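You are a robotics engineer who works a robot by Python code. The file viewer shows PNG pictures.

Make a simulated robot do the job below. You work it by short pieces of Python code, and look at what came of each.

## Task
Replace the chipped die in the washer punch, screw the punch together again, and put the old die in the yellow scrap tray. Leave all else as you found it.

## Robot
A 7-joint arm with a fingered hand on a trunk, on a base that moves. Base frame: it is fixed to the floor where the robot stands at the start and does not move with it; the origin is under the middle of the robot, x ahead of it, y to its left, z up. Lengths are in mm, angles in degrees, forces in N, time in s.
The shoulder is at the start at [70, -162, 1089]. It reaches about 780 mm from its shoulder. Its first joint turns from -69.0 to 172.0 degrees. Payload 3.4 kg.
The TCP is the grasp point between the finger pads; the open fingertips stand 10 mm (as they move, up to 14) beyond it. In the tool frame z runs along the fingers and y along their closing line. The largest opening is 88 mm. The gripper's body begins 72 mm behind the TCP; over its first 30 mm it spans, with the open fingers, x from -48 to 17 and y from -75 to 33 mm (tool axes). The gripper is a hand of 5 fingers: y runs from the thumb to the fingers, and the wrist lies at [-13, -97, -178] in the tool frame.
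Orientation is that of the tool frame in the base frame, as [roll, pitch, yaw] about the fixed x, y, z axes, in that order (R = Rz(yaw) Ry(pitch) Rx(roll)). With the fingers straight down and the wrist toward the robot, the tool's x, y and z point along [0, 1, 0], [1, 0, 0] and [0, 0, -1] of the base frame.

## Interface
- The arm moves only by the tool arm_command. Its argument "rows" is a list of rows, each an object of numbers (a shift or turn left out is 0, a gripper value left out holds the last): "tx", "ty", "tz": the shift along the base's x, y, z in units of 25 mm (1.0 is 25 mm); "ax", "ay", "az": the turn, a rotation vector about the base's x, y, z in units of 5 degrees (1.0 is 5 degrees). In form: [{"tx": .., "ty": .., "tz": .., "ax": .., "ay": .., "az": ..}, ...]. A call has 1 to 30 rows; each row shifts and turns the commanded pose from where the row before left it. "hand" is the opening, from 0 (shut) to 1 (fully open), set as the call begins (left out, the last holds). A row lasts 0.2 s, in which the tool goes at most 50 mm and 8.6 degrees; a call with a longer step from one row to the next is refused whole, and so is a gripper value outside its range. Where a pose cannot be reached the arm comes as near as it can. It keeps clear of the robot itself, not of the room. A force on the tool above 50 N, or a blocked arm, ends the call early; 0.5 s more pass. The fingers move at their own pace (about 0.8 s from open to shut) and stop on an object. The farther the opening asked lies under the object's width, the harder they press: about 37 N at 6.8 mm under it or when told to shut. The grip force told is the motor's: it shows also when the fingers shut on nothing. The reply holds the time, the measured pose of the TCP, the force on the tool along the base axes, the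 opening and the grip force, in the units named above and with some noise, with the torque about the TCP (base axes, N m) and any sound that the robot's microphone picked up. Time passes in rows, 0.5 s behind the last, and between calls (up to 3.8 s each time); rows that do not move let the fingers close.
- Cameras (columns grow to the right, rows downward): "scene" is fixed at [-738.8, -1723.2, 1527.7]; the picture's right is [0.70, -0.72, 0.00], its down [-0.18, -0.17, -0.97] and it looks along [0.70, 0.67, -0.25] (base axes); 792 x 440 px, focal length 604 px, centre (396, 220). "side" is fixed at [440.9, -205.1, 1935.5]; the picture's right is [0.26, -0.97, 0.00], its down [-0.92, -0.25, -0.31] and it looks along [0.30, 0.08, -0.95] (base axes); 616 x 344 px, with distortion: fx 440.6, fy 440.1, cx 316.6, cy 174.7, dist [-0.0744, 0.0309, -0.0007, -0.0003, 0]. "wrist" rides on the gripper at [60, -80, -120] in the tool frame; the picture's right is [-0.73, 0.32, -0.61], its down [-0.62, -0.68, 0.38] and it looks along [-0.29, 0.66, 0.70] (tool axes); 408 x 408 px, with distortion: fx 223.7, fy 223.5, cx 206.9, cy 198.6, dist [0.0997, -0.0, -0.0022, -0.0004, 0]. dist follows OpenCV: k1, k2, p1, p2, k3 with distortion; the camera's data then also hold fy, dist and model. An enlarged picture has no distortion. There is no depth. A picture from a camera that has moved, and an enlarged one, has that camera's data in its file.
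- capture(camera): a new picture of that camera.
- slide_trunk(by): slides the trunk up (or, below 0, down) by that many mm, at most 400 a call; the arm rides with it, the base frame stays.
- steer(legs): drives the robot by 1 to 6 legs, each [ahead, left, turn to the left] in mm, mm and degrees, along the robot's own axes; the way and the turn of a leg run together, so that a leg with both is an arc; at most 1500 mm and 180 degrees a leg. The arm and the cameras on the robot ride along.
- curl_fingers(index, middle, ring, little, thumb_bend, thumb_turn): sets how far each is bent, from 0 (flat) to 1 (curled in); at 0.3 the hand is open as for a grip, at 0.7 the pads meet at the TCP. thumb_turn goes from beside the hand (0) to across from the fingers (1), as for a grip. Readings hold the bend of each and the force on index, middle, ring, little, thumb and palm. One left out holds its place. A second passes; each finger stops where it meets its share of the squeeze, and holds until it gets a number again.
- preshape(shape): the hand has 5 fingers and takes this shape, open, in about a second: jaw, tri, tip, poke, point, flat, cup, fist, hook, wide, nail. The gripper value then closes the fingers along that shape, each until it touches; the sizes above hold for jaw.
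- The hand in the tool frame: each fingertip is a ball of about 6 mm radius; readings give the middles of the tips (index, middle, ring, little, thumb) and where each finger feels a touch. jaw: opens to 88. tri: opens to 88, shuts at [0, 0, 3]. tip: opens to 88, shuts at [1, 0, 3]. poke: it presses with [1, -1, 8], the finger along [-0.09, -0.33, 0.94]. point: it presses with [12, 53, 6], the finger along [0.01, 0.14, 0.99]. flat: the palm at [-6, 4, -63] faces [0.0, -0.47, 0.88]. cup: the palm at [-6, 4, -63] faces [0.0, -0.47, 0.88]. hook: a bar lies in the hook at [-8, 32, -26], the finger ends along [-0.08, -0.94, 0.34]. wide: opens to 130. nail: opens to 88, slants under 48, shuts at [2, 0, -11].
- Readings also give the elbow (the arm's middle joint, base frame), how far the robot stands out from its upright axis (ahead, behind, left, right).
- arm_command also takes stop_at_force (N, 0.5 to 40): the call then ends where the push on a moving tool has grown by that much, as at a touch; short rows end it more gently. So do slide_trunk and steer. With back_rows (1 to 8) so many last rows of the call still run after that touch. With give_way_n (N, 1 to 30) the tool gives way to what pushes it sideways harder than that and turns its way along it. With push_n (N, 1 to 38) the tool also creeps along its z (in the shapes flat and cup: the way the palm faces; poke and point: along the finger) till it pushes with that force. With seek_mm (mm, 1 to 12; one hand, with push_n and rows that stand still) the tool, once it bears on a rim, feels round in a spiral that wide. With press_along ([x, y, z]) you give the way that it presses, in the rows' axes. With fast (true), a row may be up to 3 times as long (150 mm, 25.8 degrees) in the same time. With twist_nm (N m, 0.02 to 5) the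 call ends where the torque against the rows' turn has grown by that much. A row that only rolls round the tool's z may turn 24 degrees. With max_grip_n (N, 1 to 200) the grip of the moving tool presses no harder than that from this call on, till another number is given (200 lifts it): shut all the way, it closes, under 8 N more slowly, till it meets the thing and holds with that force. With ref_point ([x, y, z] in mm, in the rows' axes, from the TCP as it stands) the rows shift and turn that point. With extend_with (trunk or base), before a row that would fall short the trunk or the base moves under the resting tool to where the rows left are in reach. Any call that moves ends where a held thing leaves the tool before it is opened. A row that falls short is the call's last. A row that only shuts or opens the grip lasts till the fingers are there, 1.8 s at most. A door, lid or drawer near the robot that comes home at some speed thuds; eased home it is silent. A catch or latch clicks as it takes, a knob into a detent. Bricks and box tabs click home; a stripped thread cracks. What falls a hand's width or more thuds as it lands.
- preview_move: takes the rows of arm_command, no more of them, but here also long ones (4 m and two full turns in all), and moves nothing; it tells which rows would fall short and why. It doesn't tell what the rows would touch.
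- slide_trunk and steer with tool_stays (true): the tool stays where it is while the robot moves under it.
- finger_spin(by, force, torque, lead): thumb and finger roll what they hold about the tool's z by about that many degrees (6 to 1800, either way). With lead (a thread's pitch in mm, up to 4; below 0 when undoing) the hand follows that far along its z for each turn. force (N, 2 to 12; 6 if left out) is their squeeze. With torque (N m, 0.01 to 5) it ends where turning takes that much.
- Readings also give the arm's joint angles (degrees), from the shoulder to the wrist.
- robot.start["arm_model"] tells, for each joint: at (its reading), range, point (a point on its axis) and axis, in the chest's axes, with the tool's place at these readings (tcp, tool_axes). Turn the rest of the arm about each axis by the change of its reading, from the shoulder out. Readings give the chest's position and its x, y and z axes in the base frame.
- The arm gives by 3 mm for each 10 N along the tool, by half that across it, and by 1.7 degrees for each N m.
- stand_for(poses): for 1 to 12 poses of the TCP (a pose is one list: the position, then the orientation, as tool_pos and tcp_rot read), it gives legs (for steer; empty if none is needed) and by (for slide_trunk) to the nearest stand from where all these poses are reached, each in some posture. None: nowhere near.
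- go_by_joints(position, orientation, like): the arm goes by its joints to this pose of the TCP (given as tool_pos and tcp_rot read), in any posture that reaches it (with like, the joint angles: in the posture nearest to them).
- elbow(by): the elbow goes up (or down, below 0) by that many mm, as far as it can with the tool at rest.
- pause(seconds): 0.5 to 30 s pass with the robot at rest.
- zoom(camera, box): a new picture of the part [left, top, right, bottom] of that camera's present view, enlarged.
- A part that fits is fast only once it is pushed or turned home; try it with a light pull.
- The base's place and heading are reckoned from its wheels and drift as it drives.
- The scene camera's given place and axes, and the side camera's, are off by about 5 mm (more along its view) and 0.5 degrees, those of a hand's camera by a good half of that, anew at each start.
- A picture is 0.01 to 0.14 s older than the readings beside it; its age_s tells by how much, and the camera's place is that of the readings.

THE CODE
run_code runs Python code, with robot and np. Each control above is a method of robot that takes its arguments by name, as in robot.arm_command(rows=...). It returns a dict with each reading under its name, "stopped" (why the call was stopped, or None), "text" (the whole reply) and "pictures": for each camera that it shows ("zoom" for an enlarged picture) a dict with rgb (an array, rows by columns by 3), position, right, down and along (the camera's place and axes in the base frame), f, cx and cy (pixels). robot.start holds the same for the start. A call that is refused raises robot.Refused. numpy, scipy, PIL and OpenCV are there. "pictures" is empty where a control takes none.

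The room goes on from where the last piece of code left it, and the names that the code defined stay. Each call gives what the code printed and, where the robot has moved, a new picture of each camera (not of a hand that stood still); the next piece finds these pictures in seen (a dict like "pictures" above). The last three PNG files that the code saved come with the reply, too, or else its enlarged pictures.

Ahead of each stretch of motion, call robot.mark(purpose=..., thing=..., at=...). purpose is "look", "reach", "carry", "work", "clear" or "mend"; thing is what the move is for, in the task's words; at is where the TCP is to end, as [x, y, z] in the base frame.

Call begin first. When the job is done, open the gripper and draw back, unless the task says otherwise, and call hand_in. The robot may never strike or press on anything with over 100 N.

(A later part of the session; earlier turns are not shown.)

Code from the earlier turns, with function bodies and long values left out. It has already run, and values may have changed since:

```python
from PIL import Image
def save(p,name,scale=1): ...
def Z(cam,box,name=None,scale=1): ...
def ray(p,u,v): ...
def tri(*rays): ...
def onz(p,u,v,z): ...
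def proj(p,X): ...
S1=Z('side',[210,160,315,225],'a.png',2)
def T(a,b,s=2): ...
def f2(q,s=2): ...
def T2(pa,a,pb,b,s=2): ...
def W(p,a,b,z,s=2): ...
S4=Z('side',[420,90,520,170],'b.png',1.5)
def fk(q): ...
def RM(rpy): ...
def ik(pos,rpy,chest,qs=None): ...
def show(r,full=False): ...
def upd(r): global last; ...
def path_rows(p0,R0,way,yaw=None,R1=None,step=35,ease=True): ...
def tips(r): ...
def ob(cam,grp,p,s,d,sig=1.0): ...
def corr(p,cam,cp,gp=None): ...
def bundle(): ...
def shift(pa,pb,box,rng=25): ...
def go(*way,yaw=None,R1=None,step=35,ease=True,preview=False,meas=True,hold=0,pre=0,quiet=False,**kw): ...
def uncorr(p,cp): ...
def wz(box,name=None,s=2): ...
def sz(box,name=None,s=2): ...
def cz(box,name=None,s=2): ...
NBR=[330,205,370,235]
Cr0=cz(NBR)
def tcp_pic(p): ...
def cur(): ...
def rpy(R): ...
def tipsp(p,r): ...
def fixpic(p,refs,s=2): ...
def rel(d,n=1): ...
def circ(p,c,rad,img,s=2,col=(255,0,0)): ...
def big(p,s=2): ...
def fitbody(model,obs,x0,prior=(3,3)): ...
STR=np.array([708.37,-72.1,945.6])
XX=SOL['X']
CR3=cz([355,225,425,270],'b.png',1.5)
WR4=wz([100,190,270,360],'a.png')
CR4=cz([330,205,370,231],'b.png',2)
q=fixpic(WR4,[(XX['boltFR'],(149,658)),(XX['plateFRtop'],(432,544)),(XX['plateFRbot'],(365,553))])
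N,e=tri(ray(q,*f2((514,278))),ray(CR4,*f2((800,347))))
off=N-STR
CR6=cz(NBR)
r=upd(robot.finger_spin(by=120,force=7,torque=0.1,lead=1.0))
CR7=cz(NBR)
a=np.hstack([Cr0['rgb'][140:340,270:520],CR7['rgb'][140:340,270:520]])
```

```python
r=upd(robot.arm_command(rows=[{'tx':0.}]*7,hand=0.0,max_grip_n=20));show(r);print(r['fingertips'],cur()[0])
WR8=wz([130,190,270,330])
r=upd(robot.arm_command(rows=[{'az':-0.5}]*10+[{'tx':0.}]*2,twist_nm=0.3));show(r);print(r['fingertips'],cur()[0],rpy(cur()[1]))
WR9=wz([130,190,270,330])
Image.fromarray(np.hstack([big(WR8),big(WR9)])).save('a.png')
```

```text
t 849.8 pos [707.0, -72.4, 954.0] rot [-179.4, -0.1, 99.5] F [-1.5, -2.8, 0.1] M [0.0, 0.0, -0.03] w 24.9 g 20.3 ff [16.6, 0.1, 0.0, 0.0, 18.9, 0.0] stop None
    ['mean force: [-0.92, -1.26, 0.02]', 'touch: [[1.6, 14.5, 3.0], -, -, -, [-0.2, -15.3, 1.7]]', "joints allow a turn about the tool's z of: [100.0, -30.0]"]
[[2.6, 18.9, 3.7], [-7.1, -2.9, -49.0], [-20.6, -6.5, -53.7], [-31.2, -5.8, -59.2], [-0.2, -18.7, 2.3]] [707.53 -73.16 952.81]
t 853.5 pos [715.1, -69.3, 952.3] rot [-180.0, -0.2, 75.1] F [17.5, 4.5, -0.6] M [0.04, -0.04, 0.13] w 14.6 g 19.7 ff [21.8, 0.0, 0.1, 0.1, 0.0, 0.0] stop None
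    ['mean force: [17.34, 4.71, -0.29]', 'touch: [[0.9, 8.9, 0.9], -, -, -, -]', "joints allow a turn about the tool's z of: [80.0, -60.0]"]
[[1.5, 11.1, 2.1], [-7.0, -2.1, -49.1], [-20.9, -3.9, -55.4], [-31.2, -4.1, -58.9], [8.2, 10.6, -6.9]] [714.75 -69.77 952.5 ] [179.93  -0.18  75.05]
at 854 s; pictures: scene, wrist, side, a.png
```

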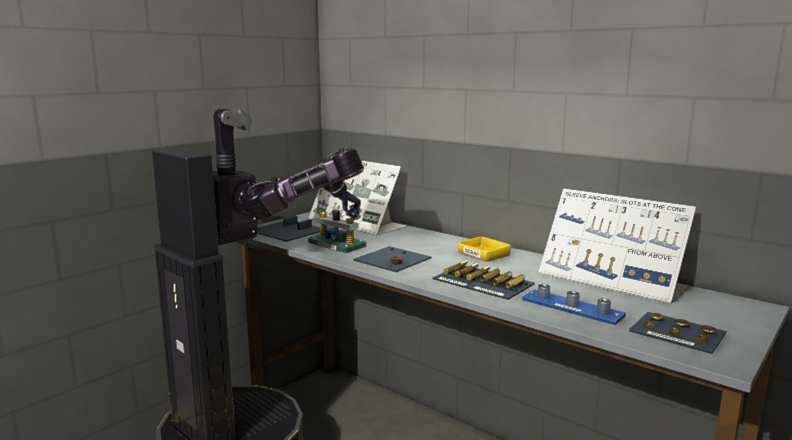

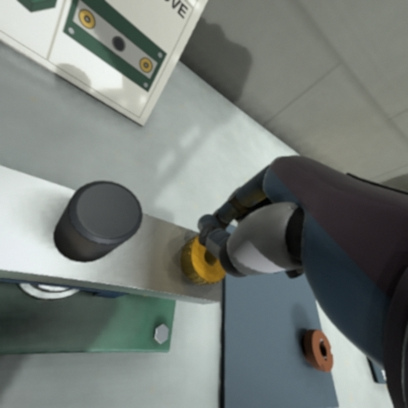

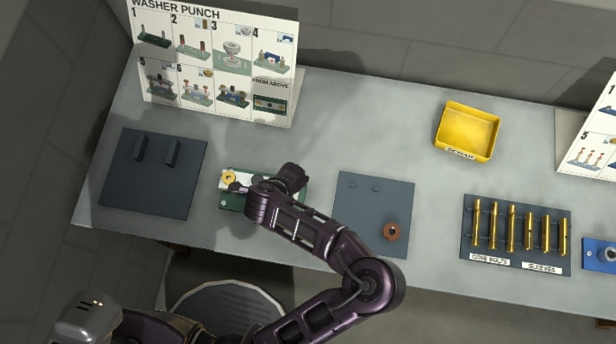

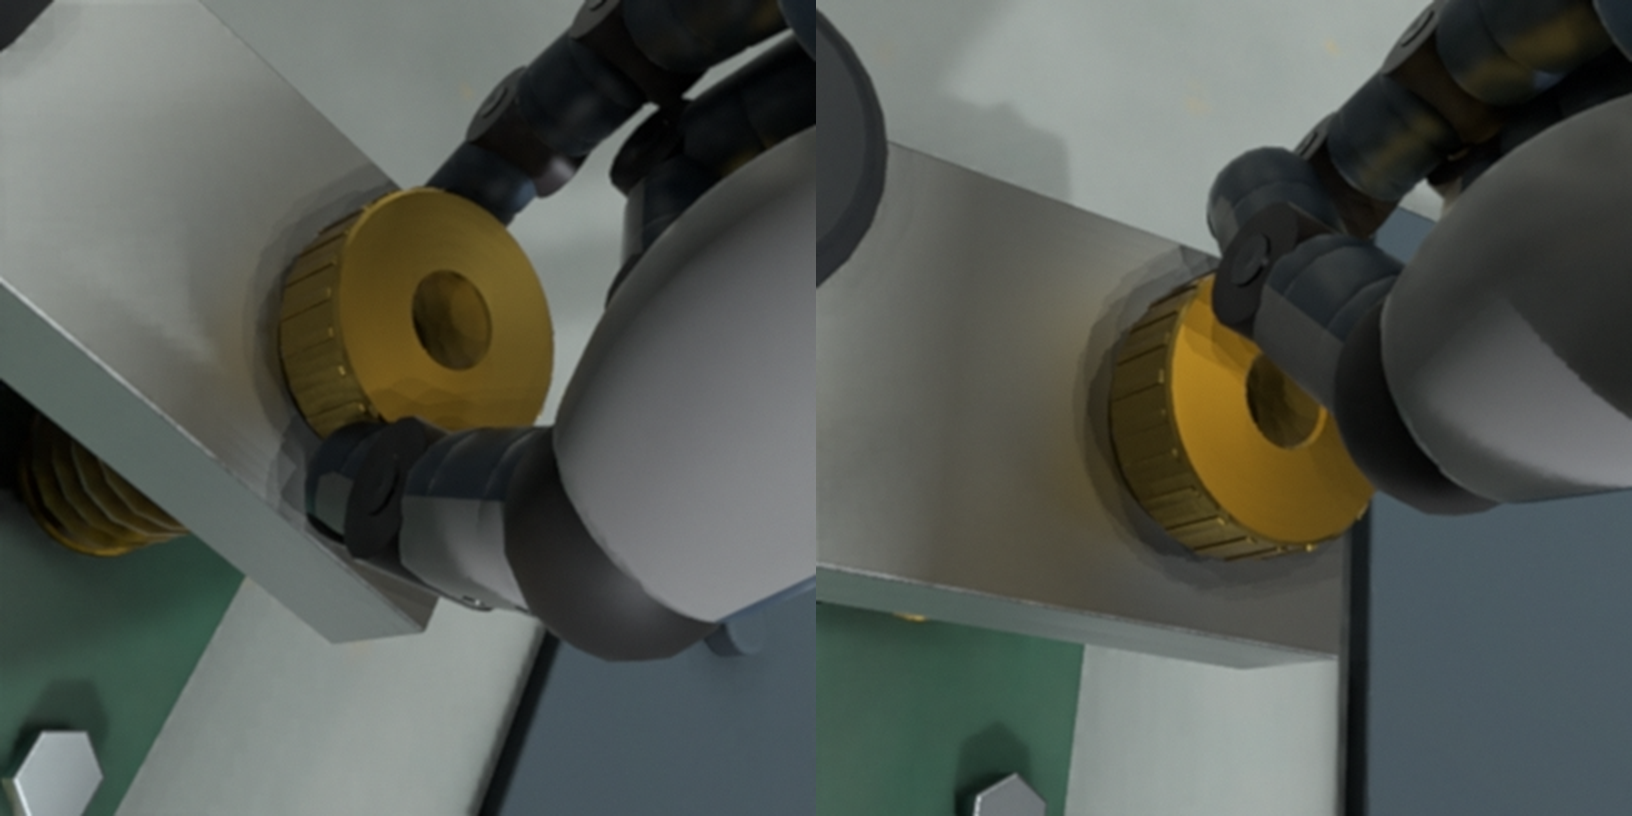

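```python
robot.mark(purpose='clear',thing='right nut',at=[710,-72,990])
r=upd(robot.arm_command(rows=[{'tx':0.}]*3+rel([1.5,0,8],2)+rel([0,0,28],3),max_grip_n=2));show(r);print(r['fingertips'],cur()[0])
CR8=cz(NBR)
a=np.hstack([Cr0['rgb'][140:340,270:520],CR8['rgb'][140:340,270:520]])
Image.fromarray(a.astype('uint8')).resize((1500,600),Image.LANCZOS).save('a.png')
print(shift(Cr0,CR8,(325,175,470,285),10))
CF=cz([305,200,375,256],'b.png',1.5)
SO=sz([355,195,430,255],'c.png')
```

```text
t 855.5 pos [707.5, -71.0, 971.9] rot [-179.6, 0.0, 74.9] F [0.7, -0.1, -0.2] M [0.0, -0.04, 0.01] w 0.0 g 0.6 ff [0.0, 0.1, 0.1, 0.1, 0.1, 0.0] stop stopped in row 8: the held thing left the tool; the commanded pose is now the measured one
    ["joints allow a turn about the tool's z of: [70.0, -60.0]", 'stopped in row 8: the held thing left the tool; the commanded pose is now the measured one']
[[0.5, 8.3, 3.6], [-7.8, -3.6, -39.8], [-21.0, -6.0, -47.5], [-30.2, -6.6, -52.1], [0.4, -7.1, 3.0]] [707.96 -73.47 971.19]
[-0.1, 1.01, 0.85]
at 856 s; pictures: scene, wrist, side, a.png, b.png, c.png
```

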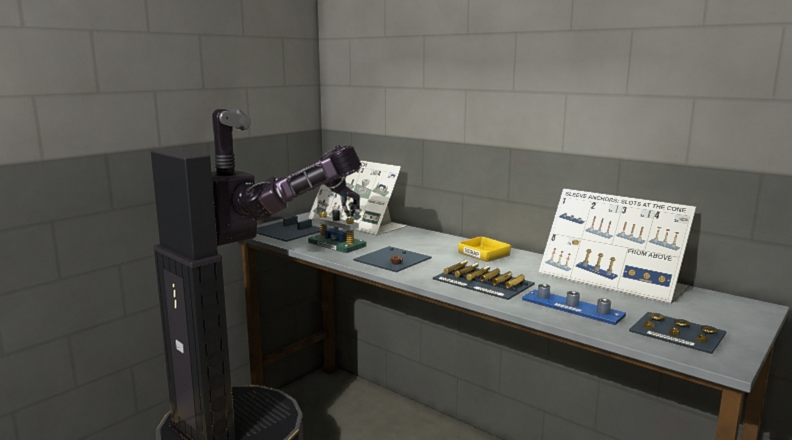

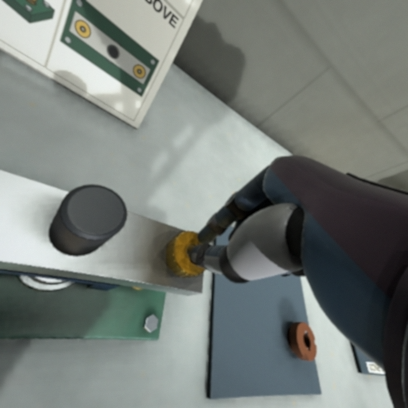

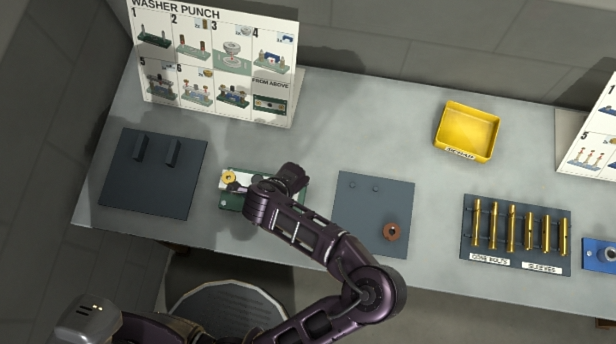

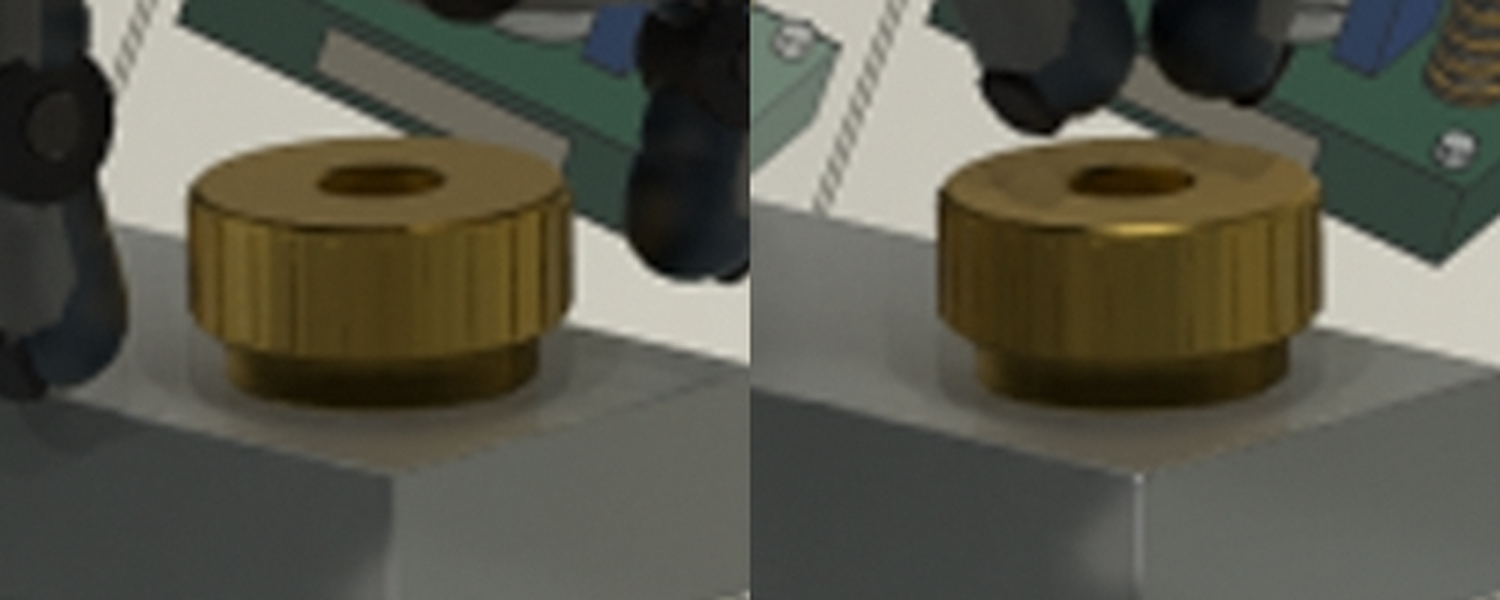

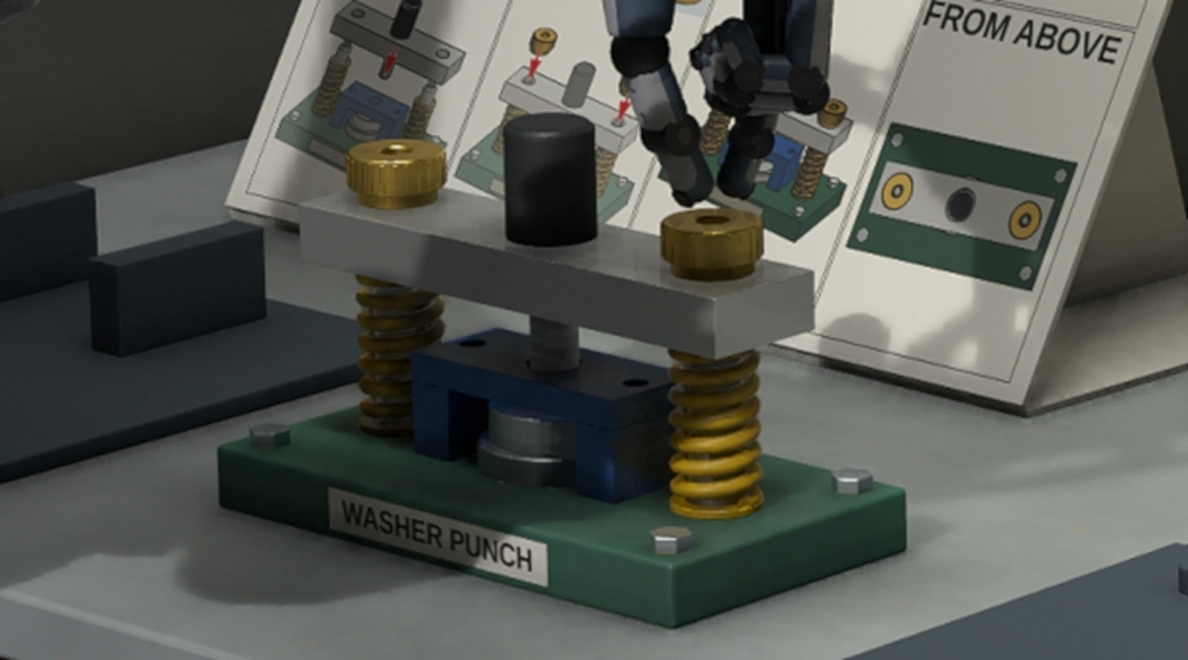

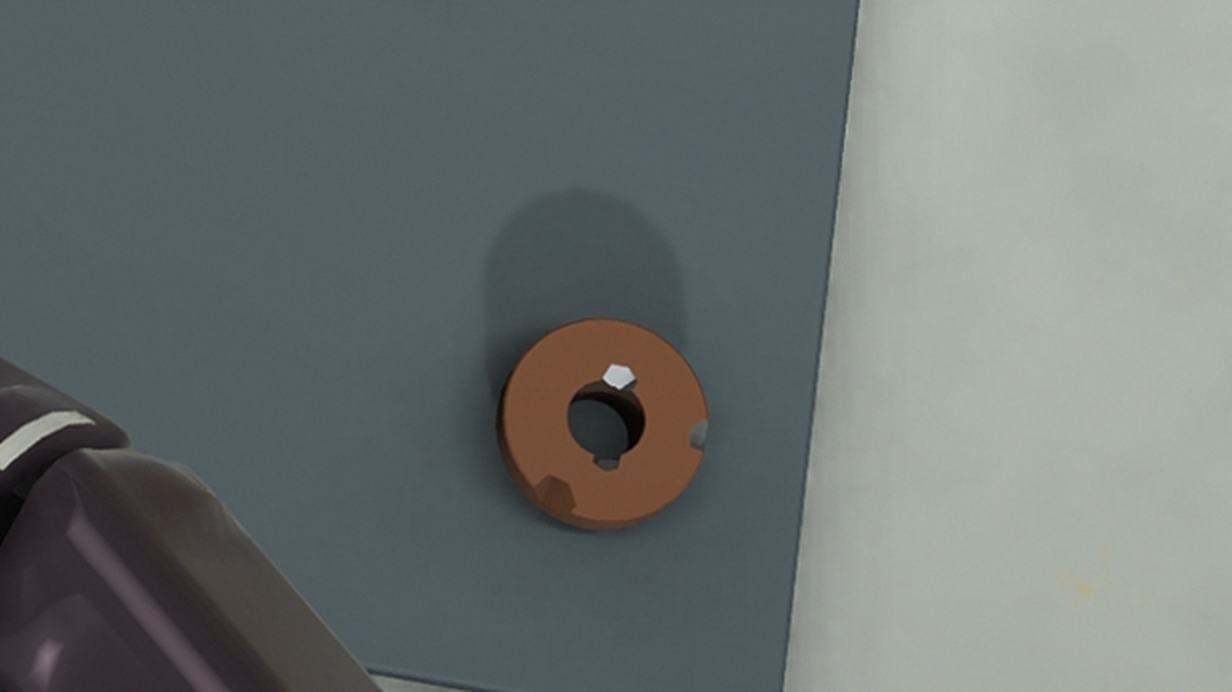

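```python
ODp,e=tri(ray(SO,*f2((606,420))),ray(CR3,*f2((690,474),1.5)));print(ODp,e)
TC=np.mean([XX[k] for k in('tFL','tFR','tBL','tBR')],0);print(TC)
for yw in (45,60,75,85):
    for tp_ in ([TC[0],TC[1]],[TC[0]-20,TC[1]+25]):
        print(yw,tp_,robot.stand_for(poses=[[*tp_,865,180,0,yw],[*tp_,925,180,0,yw]])['text'].replace('\n',' '),'|',robot.stand_for(poses=[[*tp_,865,180,0,yw],[*tp_,925,180,0,yw],[ODp[0],ODp[1],867,180,0,75]])['text'].replace('\n',' '))
for ch in ([243,84,1089],[330,-50,1089],[350,-100,1089],[380,-130,1089],[380,-200,1089]):
    for yw in (60,80):
        q,e,m=ik(np.array([TC[0]-10,TC[1]+10,865]),[180,0,yw],np.array(ch,float),qs=np.array([110,60,-120,90,-110,50,-125.]));print(ch,yw,q.round(0),round(e,1),round(m),(fk(q)[2][3]+ch).round(0))
```

```text
[ 687.7  -334.76  869.24] [np.float64(0.22248890153382211), np.float64(0.2224889015340197)]
[1003.63 -475.17  878.11]
45 [np.float64(1003.6337074076888), np.float64(-475.1713317059506)] legs: [[225.0, -150.0, 0.0]] by: 0.0 | legs: [[300.0, -150.0, 0.0]] by: 200.0
45 [np.float64(983.6337074076888), np.float64(-450.1713317059506)] legs: [[225.0, -75.0, 0.0]] by: 0.0 | legs: [[300.0, 0.0, 0.0]] by: 100.0
60 [np.float64(1003.6337074076888), np.float64(-475.1713317059506)] legs: [[225.0, -150.0, 0.0]] by: 0.0 | legs: [[300.0, -150.0, 0.0]] by: 200.0
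60 [np.float64(983.6337074076888), np.float64(-450.1713317059506)] legs: [[225.0, -75.0, 0.0]] by: 0.0 | legs: [[300.0, 0.0, 0.0]] by: 100.0
75 [np.float64(1003.6337074076888), np.float64(-475.1713317059506)] legs: [[225.0, -150.0, 0.0]] by: 0.0 | legs: [[300.0, -150.0, 0.0]] by: 200.0
75 [np.float64(983.6337074076888), np.float64(-450.1713317059506)] legs: [[225.0, -75.0, 0.0]] by: 0.0 | legs: [[225.0, -75.0, 0.0], [0.0, 0.0, 15.0]] by: 100.0
85 [np.float64(1003.6337074076888), np.float64(-475.1713317059506)] legs: [[225.0, -150.0, 0.0]] by: 0.0 | legs: [[300.0, -150.0, 0.0]] by: 200.0
85 [np.float64(983.6337074076888), np.float64(-450.1713317059506)] legs: [[225.0, -150.0, 0.0]] by: 0.0 | legs: [[225.0, -225.0, 0.0]] by: 200.0
[243, 84, 1089] 60 [  84.   35. -105.   12.  -83.   31. -167.] 92.3 5 [ 578. -233. 1053.]
[243, 84, 1089] 80 [  84.   41. -103.   24.  -90.   28. -172.] 104.7 0 [ 563. -258. 1059.]
[330, -50, 1089] 60 [  89.   43. -101.   44. -105.   51. -140.] 0.0 30 [ 645. -401. 1078.]
[330, -50, 1089] 80 [  87.   45.  -96.   40.  -90.   46. -172.] 2.5 0 [ 638. -409. 1073.]
[350, -100, 1089] 60 [  92.   47. -105.   64. -114.   55. -121.] 0.0 26 [ 649. -470. 1091.]
[350, -100, 1089] 80 [  90.   51. -100.   62. -102.   47. -151.] 0.0 21 [ 637. -482. 1083.]
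[380, -130, 1089] 60 [  96.   51. -109.   79. -119.   59. -109.] 0.0 22 [ 663. -516. 1101.]
[380, -130, 1089] 80 [  91.   56. -102.   78. -112.   50. -137.] 0.0 31 [ 647. -530. 1088.]
[380, -200, 1089] 60 [ 100.   44. -115.   85. -120.   63.  -97.] 0.0 18 [ 688. -558. 1117.]
[380, -200, 1089] 80 [  93.   50. -105.   85. -118.   54. -123.] 0.0 27 [ 668. -581. 1095.]
at 856 s; pictures: scene, wrist, side
```

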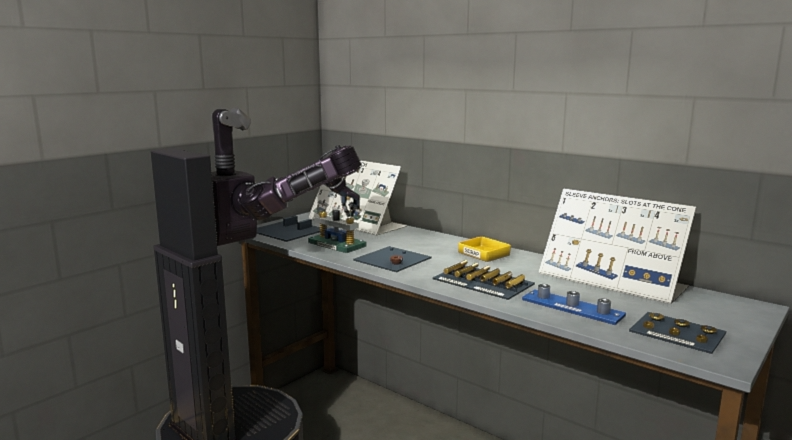

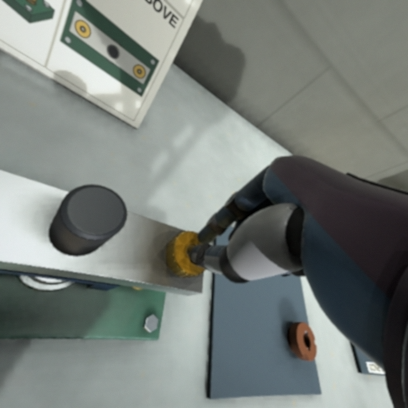

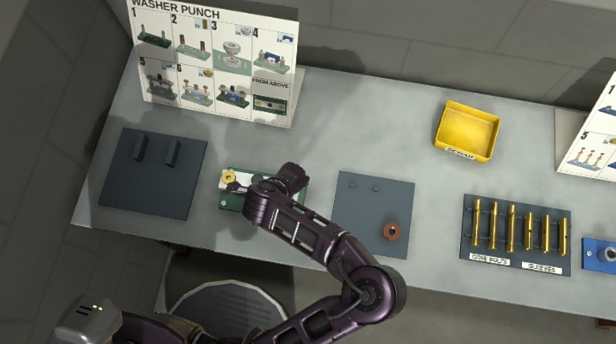

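```python
robot.mark(purpose='reach',thing='old chipped die on the mat',at=[688,-335,866])
p=cur()[0]
way=([706,-85,985],[698,-220,965],[689,-325,925],[688.3,-335,897])
rows=path_rows(*cur(),way,57,step=38)[0]
t=robot.preview_move(rows=rows)['text'];print(t)
if t.startswith('every row'):
    r=upd(robot.arm_command(rows=rows,hand=0.68,max_grip_n=10));show(r);print(cur()[0],rpy(cur()[1]),r['elbow'])
    WO=wz([100,170,280,350],'a.png')
    CC=cz([140,130,300,300],'b.png',1.5)
```

```text
every row is in reach
fingertips at the last pose, as now bent (base frame): [[696.0, -336.0, 894.0], [681.0, -338.0, 938.0], [672.0, -347.0, 945.0], [666.0, -354.0, 950.0], [683.0, -329.0, 895.0]]
t 858.1 pos [688.5, -335.9, 896.7] rot [-179.9, -0.2, 56.8] F [-0.4, -0.5, 0.4] M [-0.01, 0.01, -0.02] w 62.0 g 0.1 ff [0.0, 0.0, 0.0, 0.1, 0.0, 0.0] stop None
    ["joints allow a turn about the tool's z of: [30.0, -40.0]"]
[ 687.09 -335.67  896.56] [-179.91   -0.11   56.88] [355.5, -382.4, 1095.5]
at 858 s; pictures: scene, wrist, side, a.png, b.png
```

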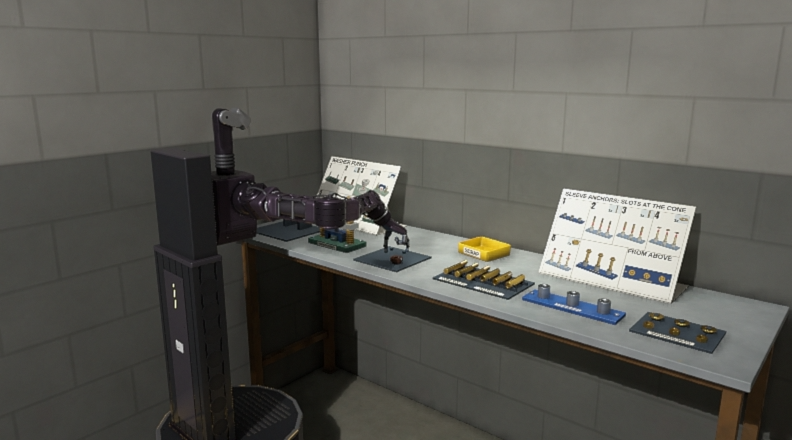

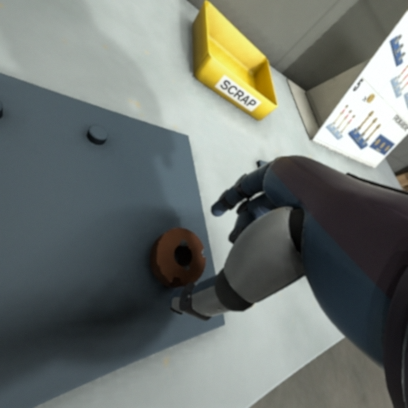

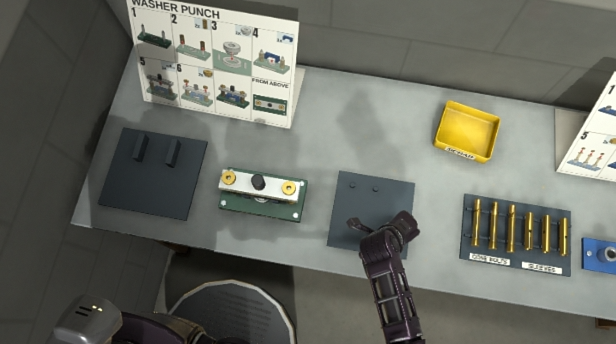

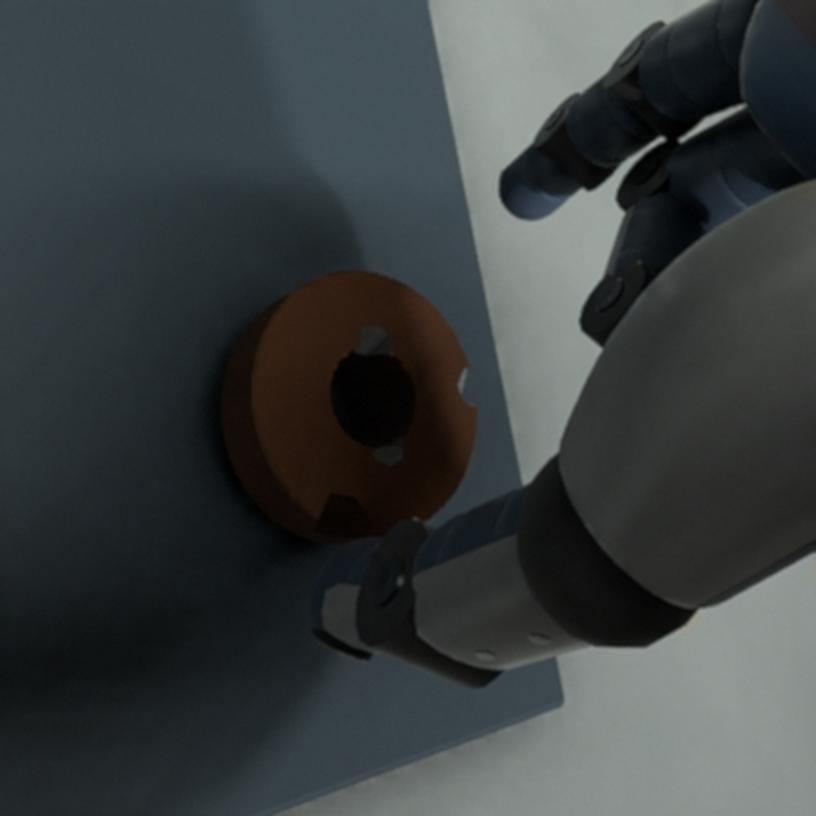

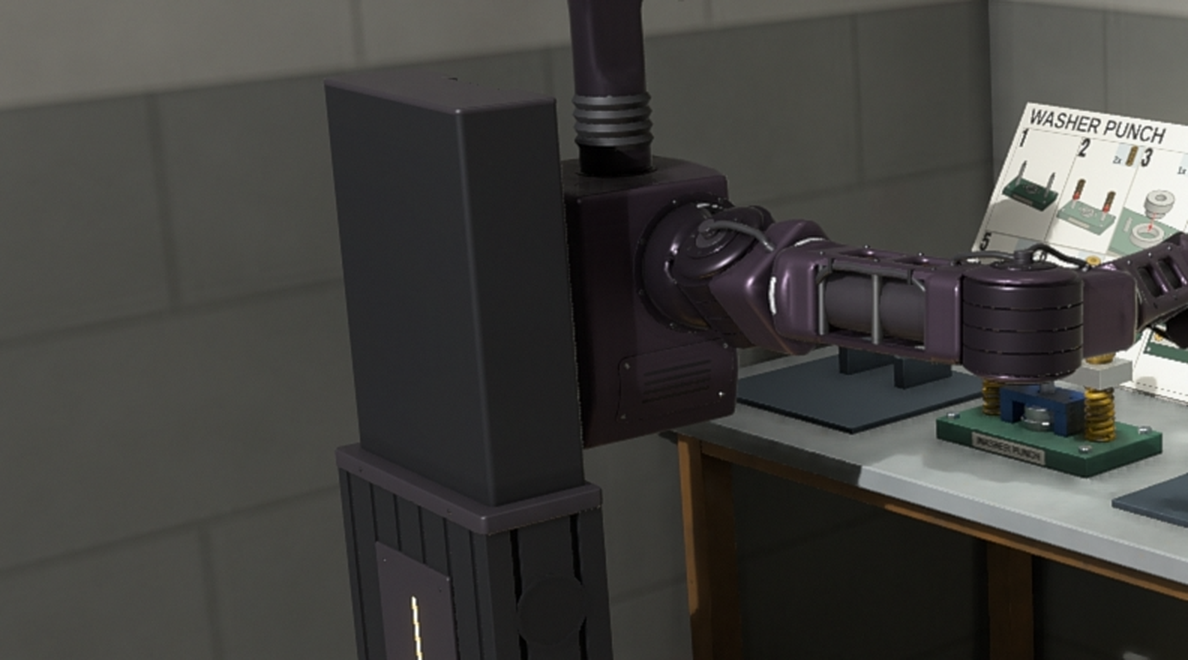

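```python
o,dv=ray(CC,*f2((735,415),1.5))
for yy in (14,0): print('chest corner',o+dv*(yy-o[1])/dv[1])
c=onz(WO,*f2((373,398)),868.8);t0=tcp_pic(WO['raw'])[0];print(c,t0)
c=(c+ODp)/2;tgt=np.array([c[0]+0.5,c[1]-0.3,866.3])
d=tgt-t0;d[:2]*=0.7;print(d)
r=upd(robot.arm_command(rows=rel([d[0],d[1],-8],1)+rel([0,0,d[2]+8],3)));show(r);print(cur()[0])
r=upd(robot.arm_command(rows=[{'tx':0.}]*6,hand=0.0,max_grip_n=10));show(r);print(r['fingertips'],cur()[0])
if min(r['finger forces'][0],r['finger forces'][4])>4:
    robot.mark(purpose='carry',thing='old die to the yellow scrap tray',at=[1000,-472,864])
    p=cur()[0]
    r=go([p[0],p[1],895],[720,-332,935],[760,-325,945],step=28,yaw=60)
    WO2=wz([100,170,280,350],'a.png');CO2=cz([355,205,445,275],'b.png',1.5)
```

```text
chest corner [356.06  14.   941.53]
chest corner [347.25   0.   946.26]
[ 686.1  -335.42  868.8 ] [ 687.09 -335.67  896.56]
[  0.22   0.19 -30.26]
t 859.3 pos [688.3, -333.6, 868.5] rot [-179.9, -0.2, 56.8] F [0.5, -0.4, 0.4] M [0.03, -0.01, -0.02] w 62.0 g 0.1 ff [0.0, 0.0, 0.0, 0.0, 0.1, 0.1] stop None
    ["joints allow a turn about the tool's z of: [40.0, -40.0]"]
[ 688.93 -333.99  867.34]
t 861.9 pos [688.5, -333.7, 868.3] rot [-179.9, -0.1, 56.9] F [1.0, -0.4, 0.3] M [0.0, 0.0, 0.02] w 35.9 g 9.2 ff [9.3, 0.0, 0.0, 0.0, 9.0, 0.0] stop None
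    ['mean force: [0.05, 0.12, 0.09]', 'touch: [[-2.0, 19.4, 3.1], -, -, -, [-0.4, -26.1, 3.2]]', "joints allow a turn about the tool's z of: [40.0, -40.0]"]
[[-1.4, 21.6, 2.5], [-7.4, -3.5, -48.9], [-20.3, -4.0, -54.7], [-30.3, -6.4, -58.1], [0.2, -29.1, 2.9]] [ 689.06 -334.16  867.13]
t 864.2 pos [759.9, -325.1, 946.3] rot [179.5, -0.2, 59.8] F [0.3, 0.0, -1.6] M [-0.01, 0.0, -0.03] w 34.9 g 10.1 ff [9.5, 0.0, 0.0, 0.1, 9.6, 0.0] stop None
    ['touch: [[-1.6, 18.8, 2.8], -, -, -, [0.6, -23.6, 2.1]]', "joints allow a turn about the tool's z of: [50.0, -30.0]"]
at 864 s; pictures: scene, wrist, side, a.png, b.png
```

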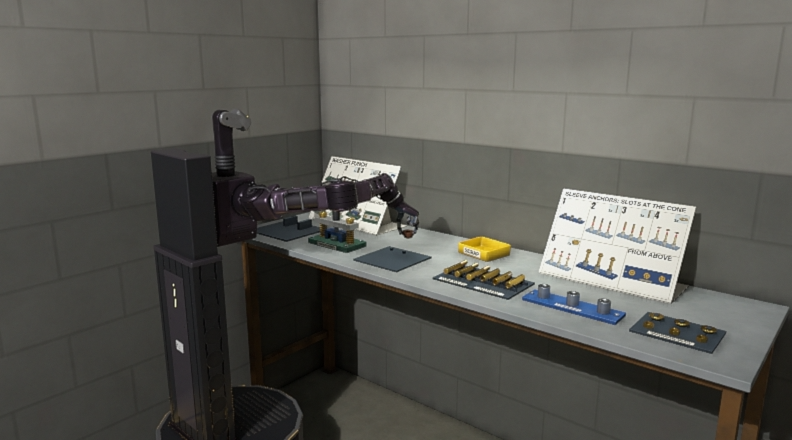

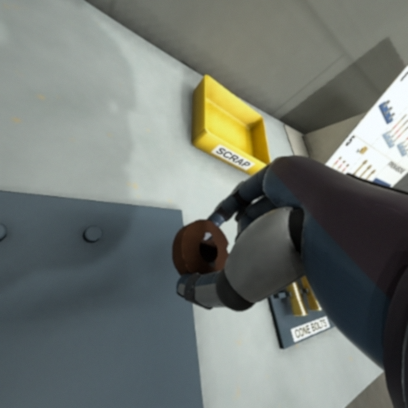

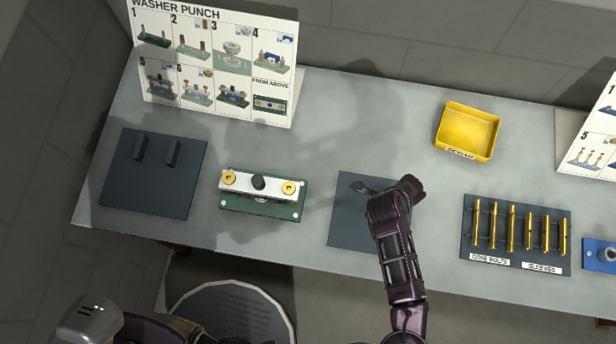

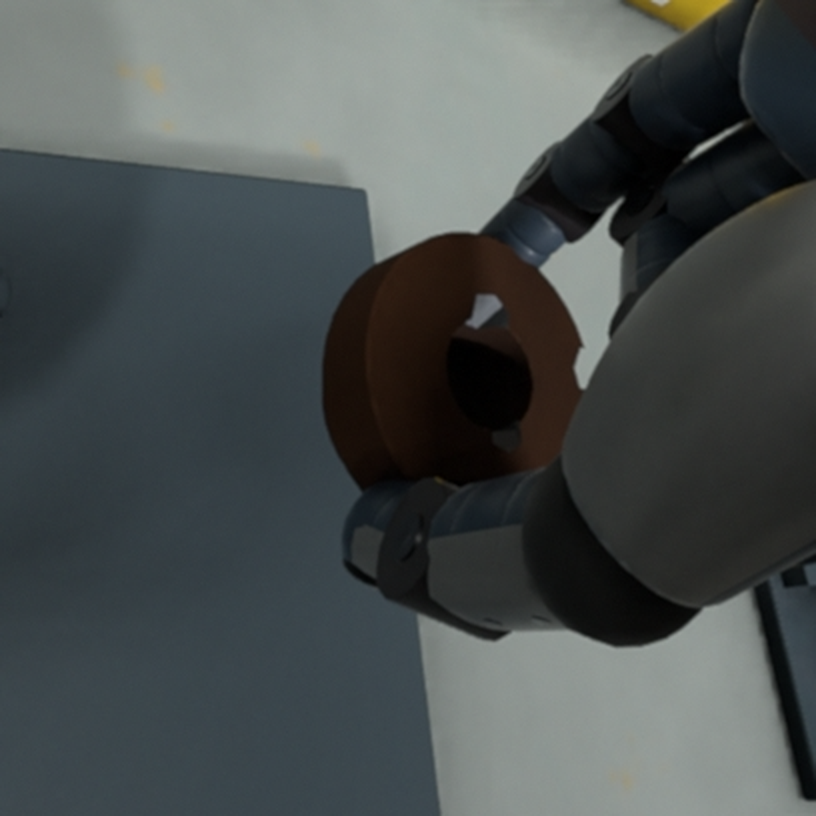

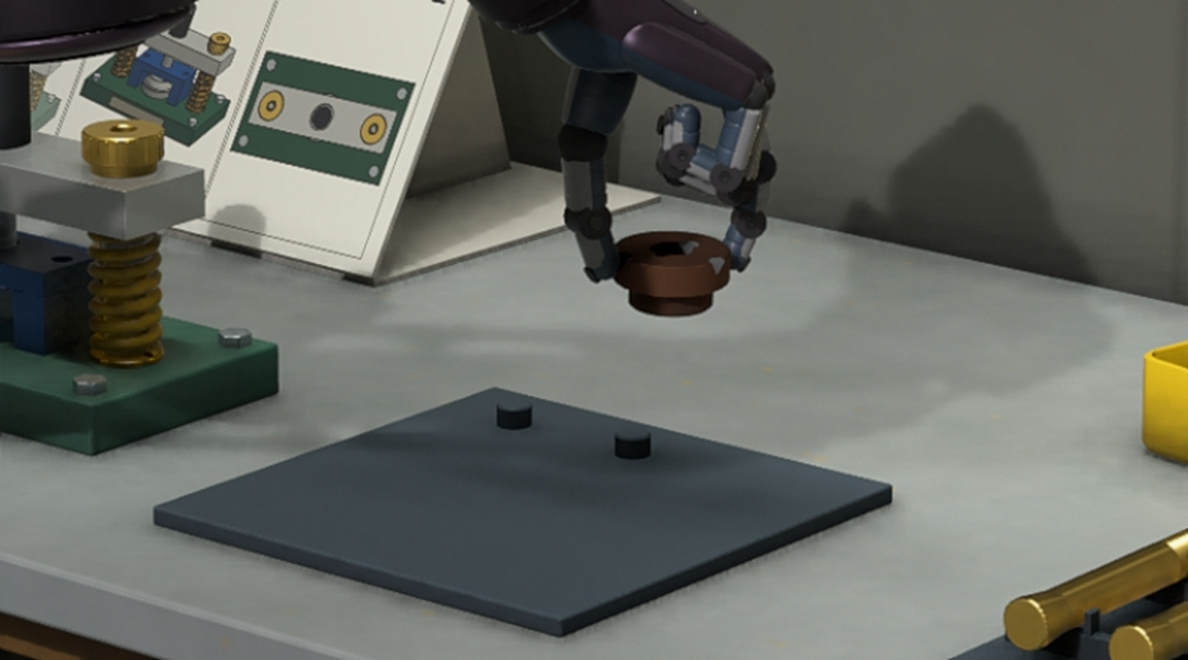

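```python
r=upd(robot.steer(legs=[[107,-150,0]]));show(r);print(r['robot x, y, heading'],cur()[0])
way=([960,-473,940],[998,-473,925],[1000,-473,895],[1000,-473,876])
rows=path_rows(*cur(),way,62,step=28)[0]
print(robot.preview_move(rows=rows+rel([0,0,-16],2))['text'])
WT=wz([120,60,330,270],'a.png')
print([(proj(WT,XX[k])+.5)*2-.5 for k in('tFL','tFR','tBL','tBR')])
```

```text
t 866.1 pos [866.3, -472.9, 946.8] rot [179.5, -0.1, 59.6] F [-0.2, 0.2, -1.3] M [-0.02, 0.02, 0.02] w 36.5 g 10.0 ff [9.6, 0.0, 0.0, 0.0, 9.5, 0.1] stop None
    ['touch: [[0.7, 18.8, 3.6], -, -, -, [0.0, -25.0, 1.7]]']
[353.2, -63.1, -0.3] [ 866.38 -474.2   944.13]
every row is in reach
fingertips at the last pose, as now bent (base frame): [[1021.0, -480.0, 859.0], [996.0, -476.0, 911.0], [988.0, -487.0, 917.0], [982.0, -496.0, 921.0], [975.0, -458.0, 860.0]]
[array([-168.71,  378.66]), array([354.02, 562.38]), array([-50.41,  34.65]), array([349.72, 263.69])]
at 866 s; pictures: scene, wrist, side, a.png
```

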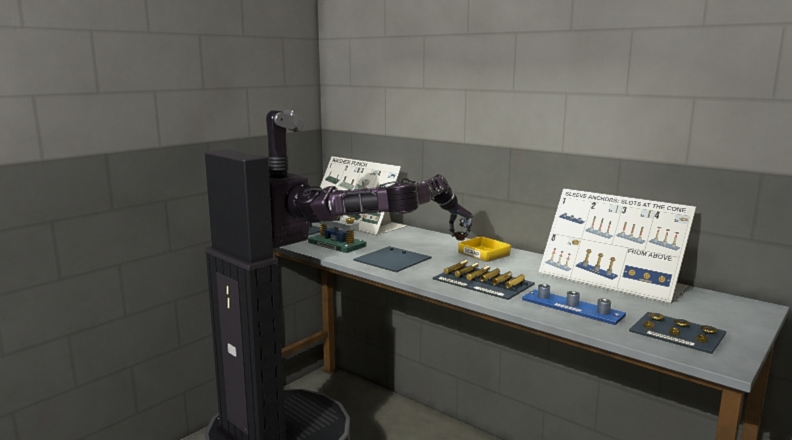

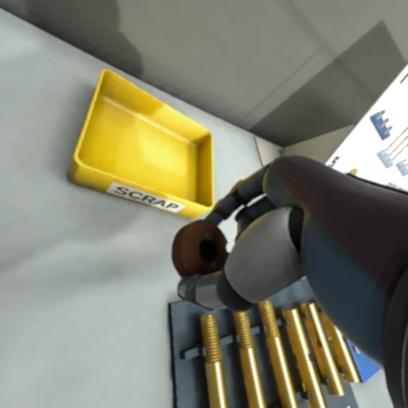

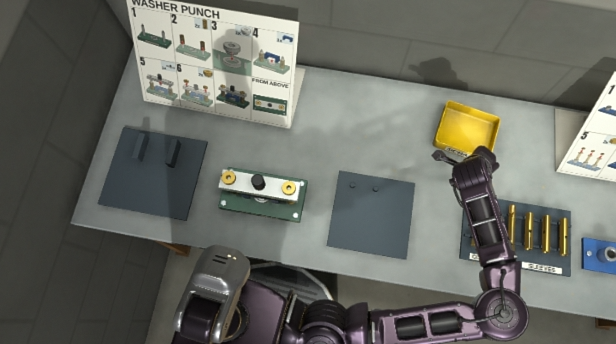

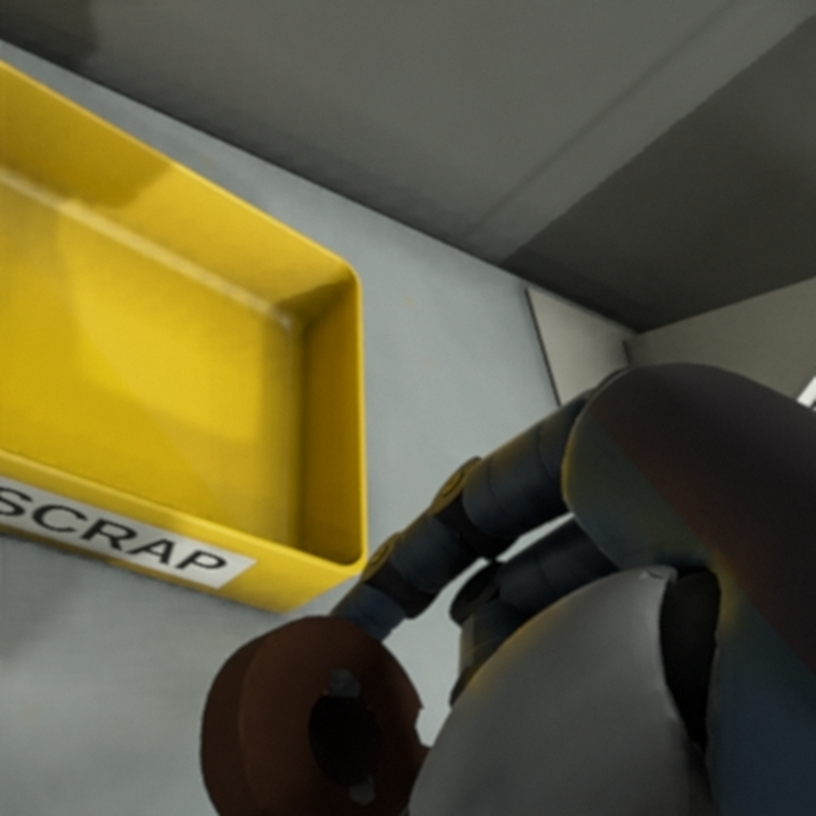

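```python
r=upd(robot.arm_command(rows=rows));show(r);print(cur()[0])
r=upd(robot.arm_command(rows=rel([0,0,-21],7),stop_at_force=2.0));show(r);print(cur()[0])
WT2=wz([60,130,300,370],'a.png');CT2=cz([445,205,525,270],'b.png',1.5)
```

```text
t 869.1 pos [1000.7, -471.7, 878.4] rot [180.0, 0.1, 61.8] F [-0.3, 0.0, -1.3] M [0.01, 0.01, 0.0] w 36.5 g 10.4 ff [9.8, 0.0, 0.0, 0.0, 9.7, 0.1] stop None
    ['touch: [[1.1, 17.9, 3.3], -, -, -, [0.9, -25.2, 3.0]]', "joints allow a turn about the tool's z of: [50.0, -20.0]"]
[1000.43 -471.99  877.53]
t 871.0 pos [1000.8, -471.3, 864.5] rot [179.9, 0.1, 61.8] F [0.4, -0.5, -0.3] M [0.04, 0.01, 0.03] w 34.6 g 9.6 ff [9.0, 0.1, 0.1, 0.0, 9.4, 0.1] stop stopped in row 7: the force on the tool changed by as much as was asked; the commanded pose now lies on the row's line, as far along as the tool got
    ['touch: [[-1.2, 19.2, 4.2], -, -, -, [2.1, -25.4, 3.0]]', "joints allow a turn about the tool's z of: [50.0, -20.0]", "stopped in row 7: the force on the tool changed by as much as was asked; the commanded pose now lies on the row's line, as far along as the tool got"]
[1001.14 -470.84  864.22]
at 871 s; pictures: scene, wrist, side, a.png, b.png
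```

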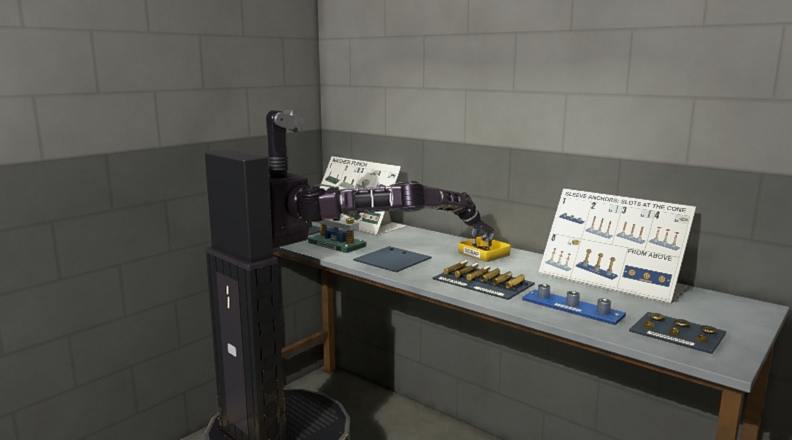

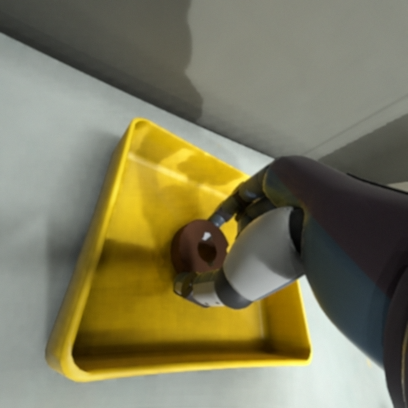

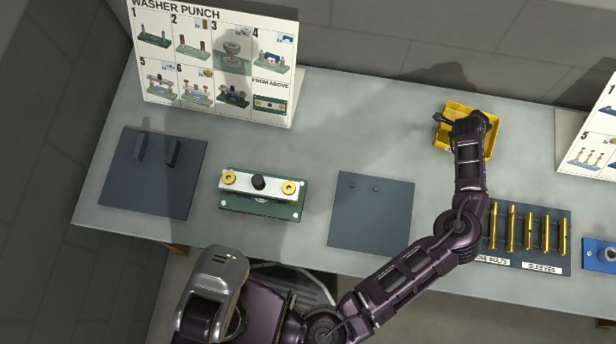

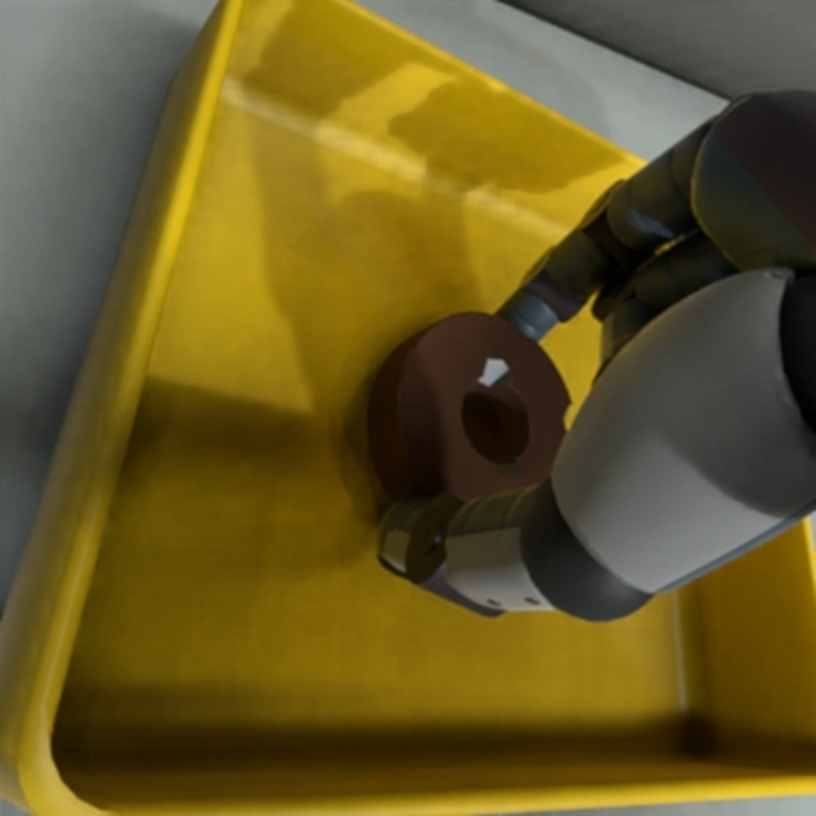

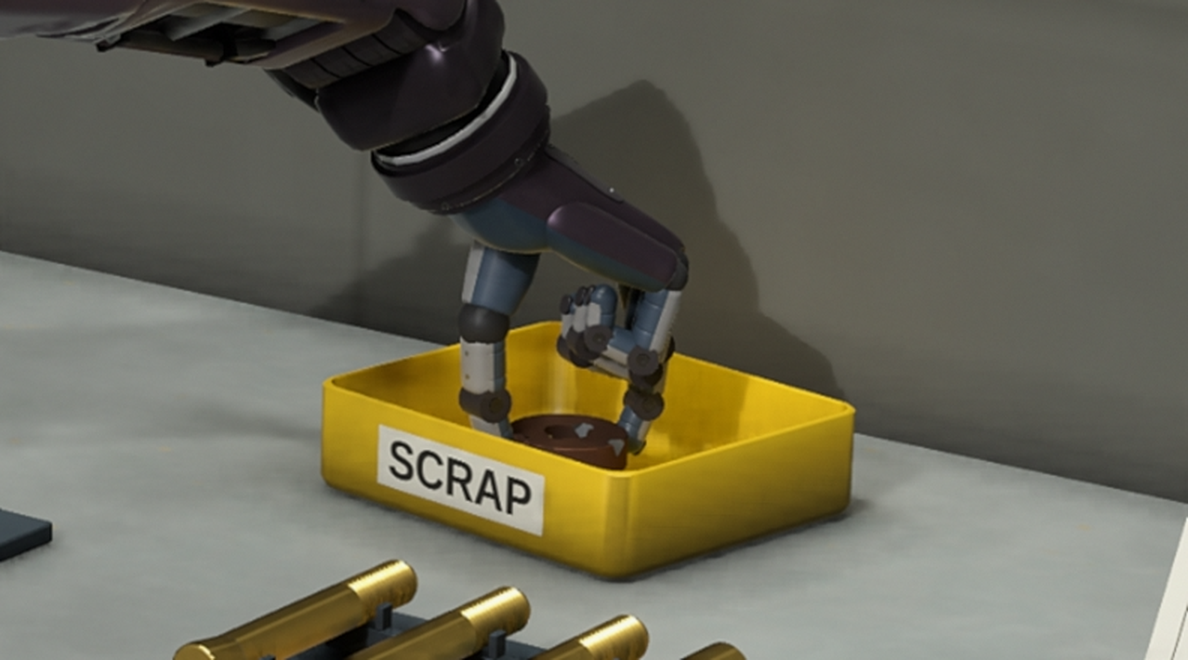

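```python
robot.mark(purpose='clear',thing='old die in the scrap tray',at=[850,-440,1020])
p=cur()[0]
r=go([p[0],p[1],915],[960,-465,970],[850,-440,1020],pre=3,hand=0.7,step=32)
SF=sz([210,160,315,225]);CF=cz([305,200,375,256],'b.png',1.5);ST=sz([420,90,520,170])
Image.fromarray(np.vstack([np.hstack([S1['rgb'],SF['rgb']]),np.hstack([S4['rgb'],ST['rgb']])]).astype('uint8')).save('a.png')
a=robot.start['pictures']['side']['rgb'];b=robot.capture(camera='side')['pictures']['side']['rgb']
Image.fromarray(np.vstack([a,b]).astype('uint8')).resize((924,1032),Image.LANCZOS).save('c.png')
```

```text
t 875.1 pos [850.0, -440.6, 1020.3] rot [179.9, 0.0, 61.8] F [0.4, 0.6, -0.7] M [0.0, 0.0, 0.0] w 64.4 g 0.1 ff [0.0, 0.0, 0.0, 0.0, 0.1, 0.1] stop None
    ["joints allow a turn about the tool's z of: [30.0, -30.0]"]
at 875 s; pictures: scene, wrist, side, b.png, a.png, c.png
```

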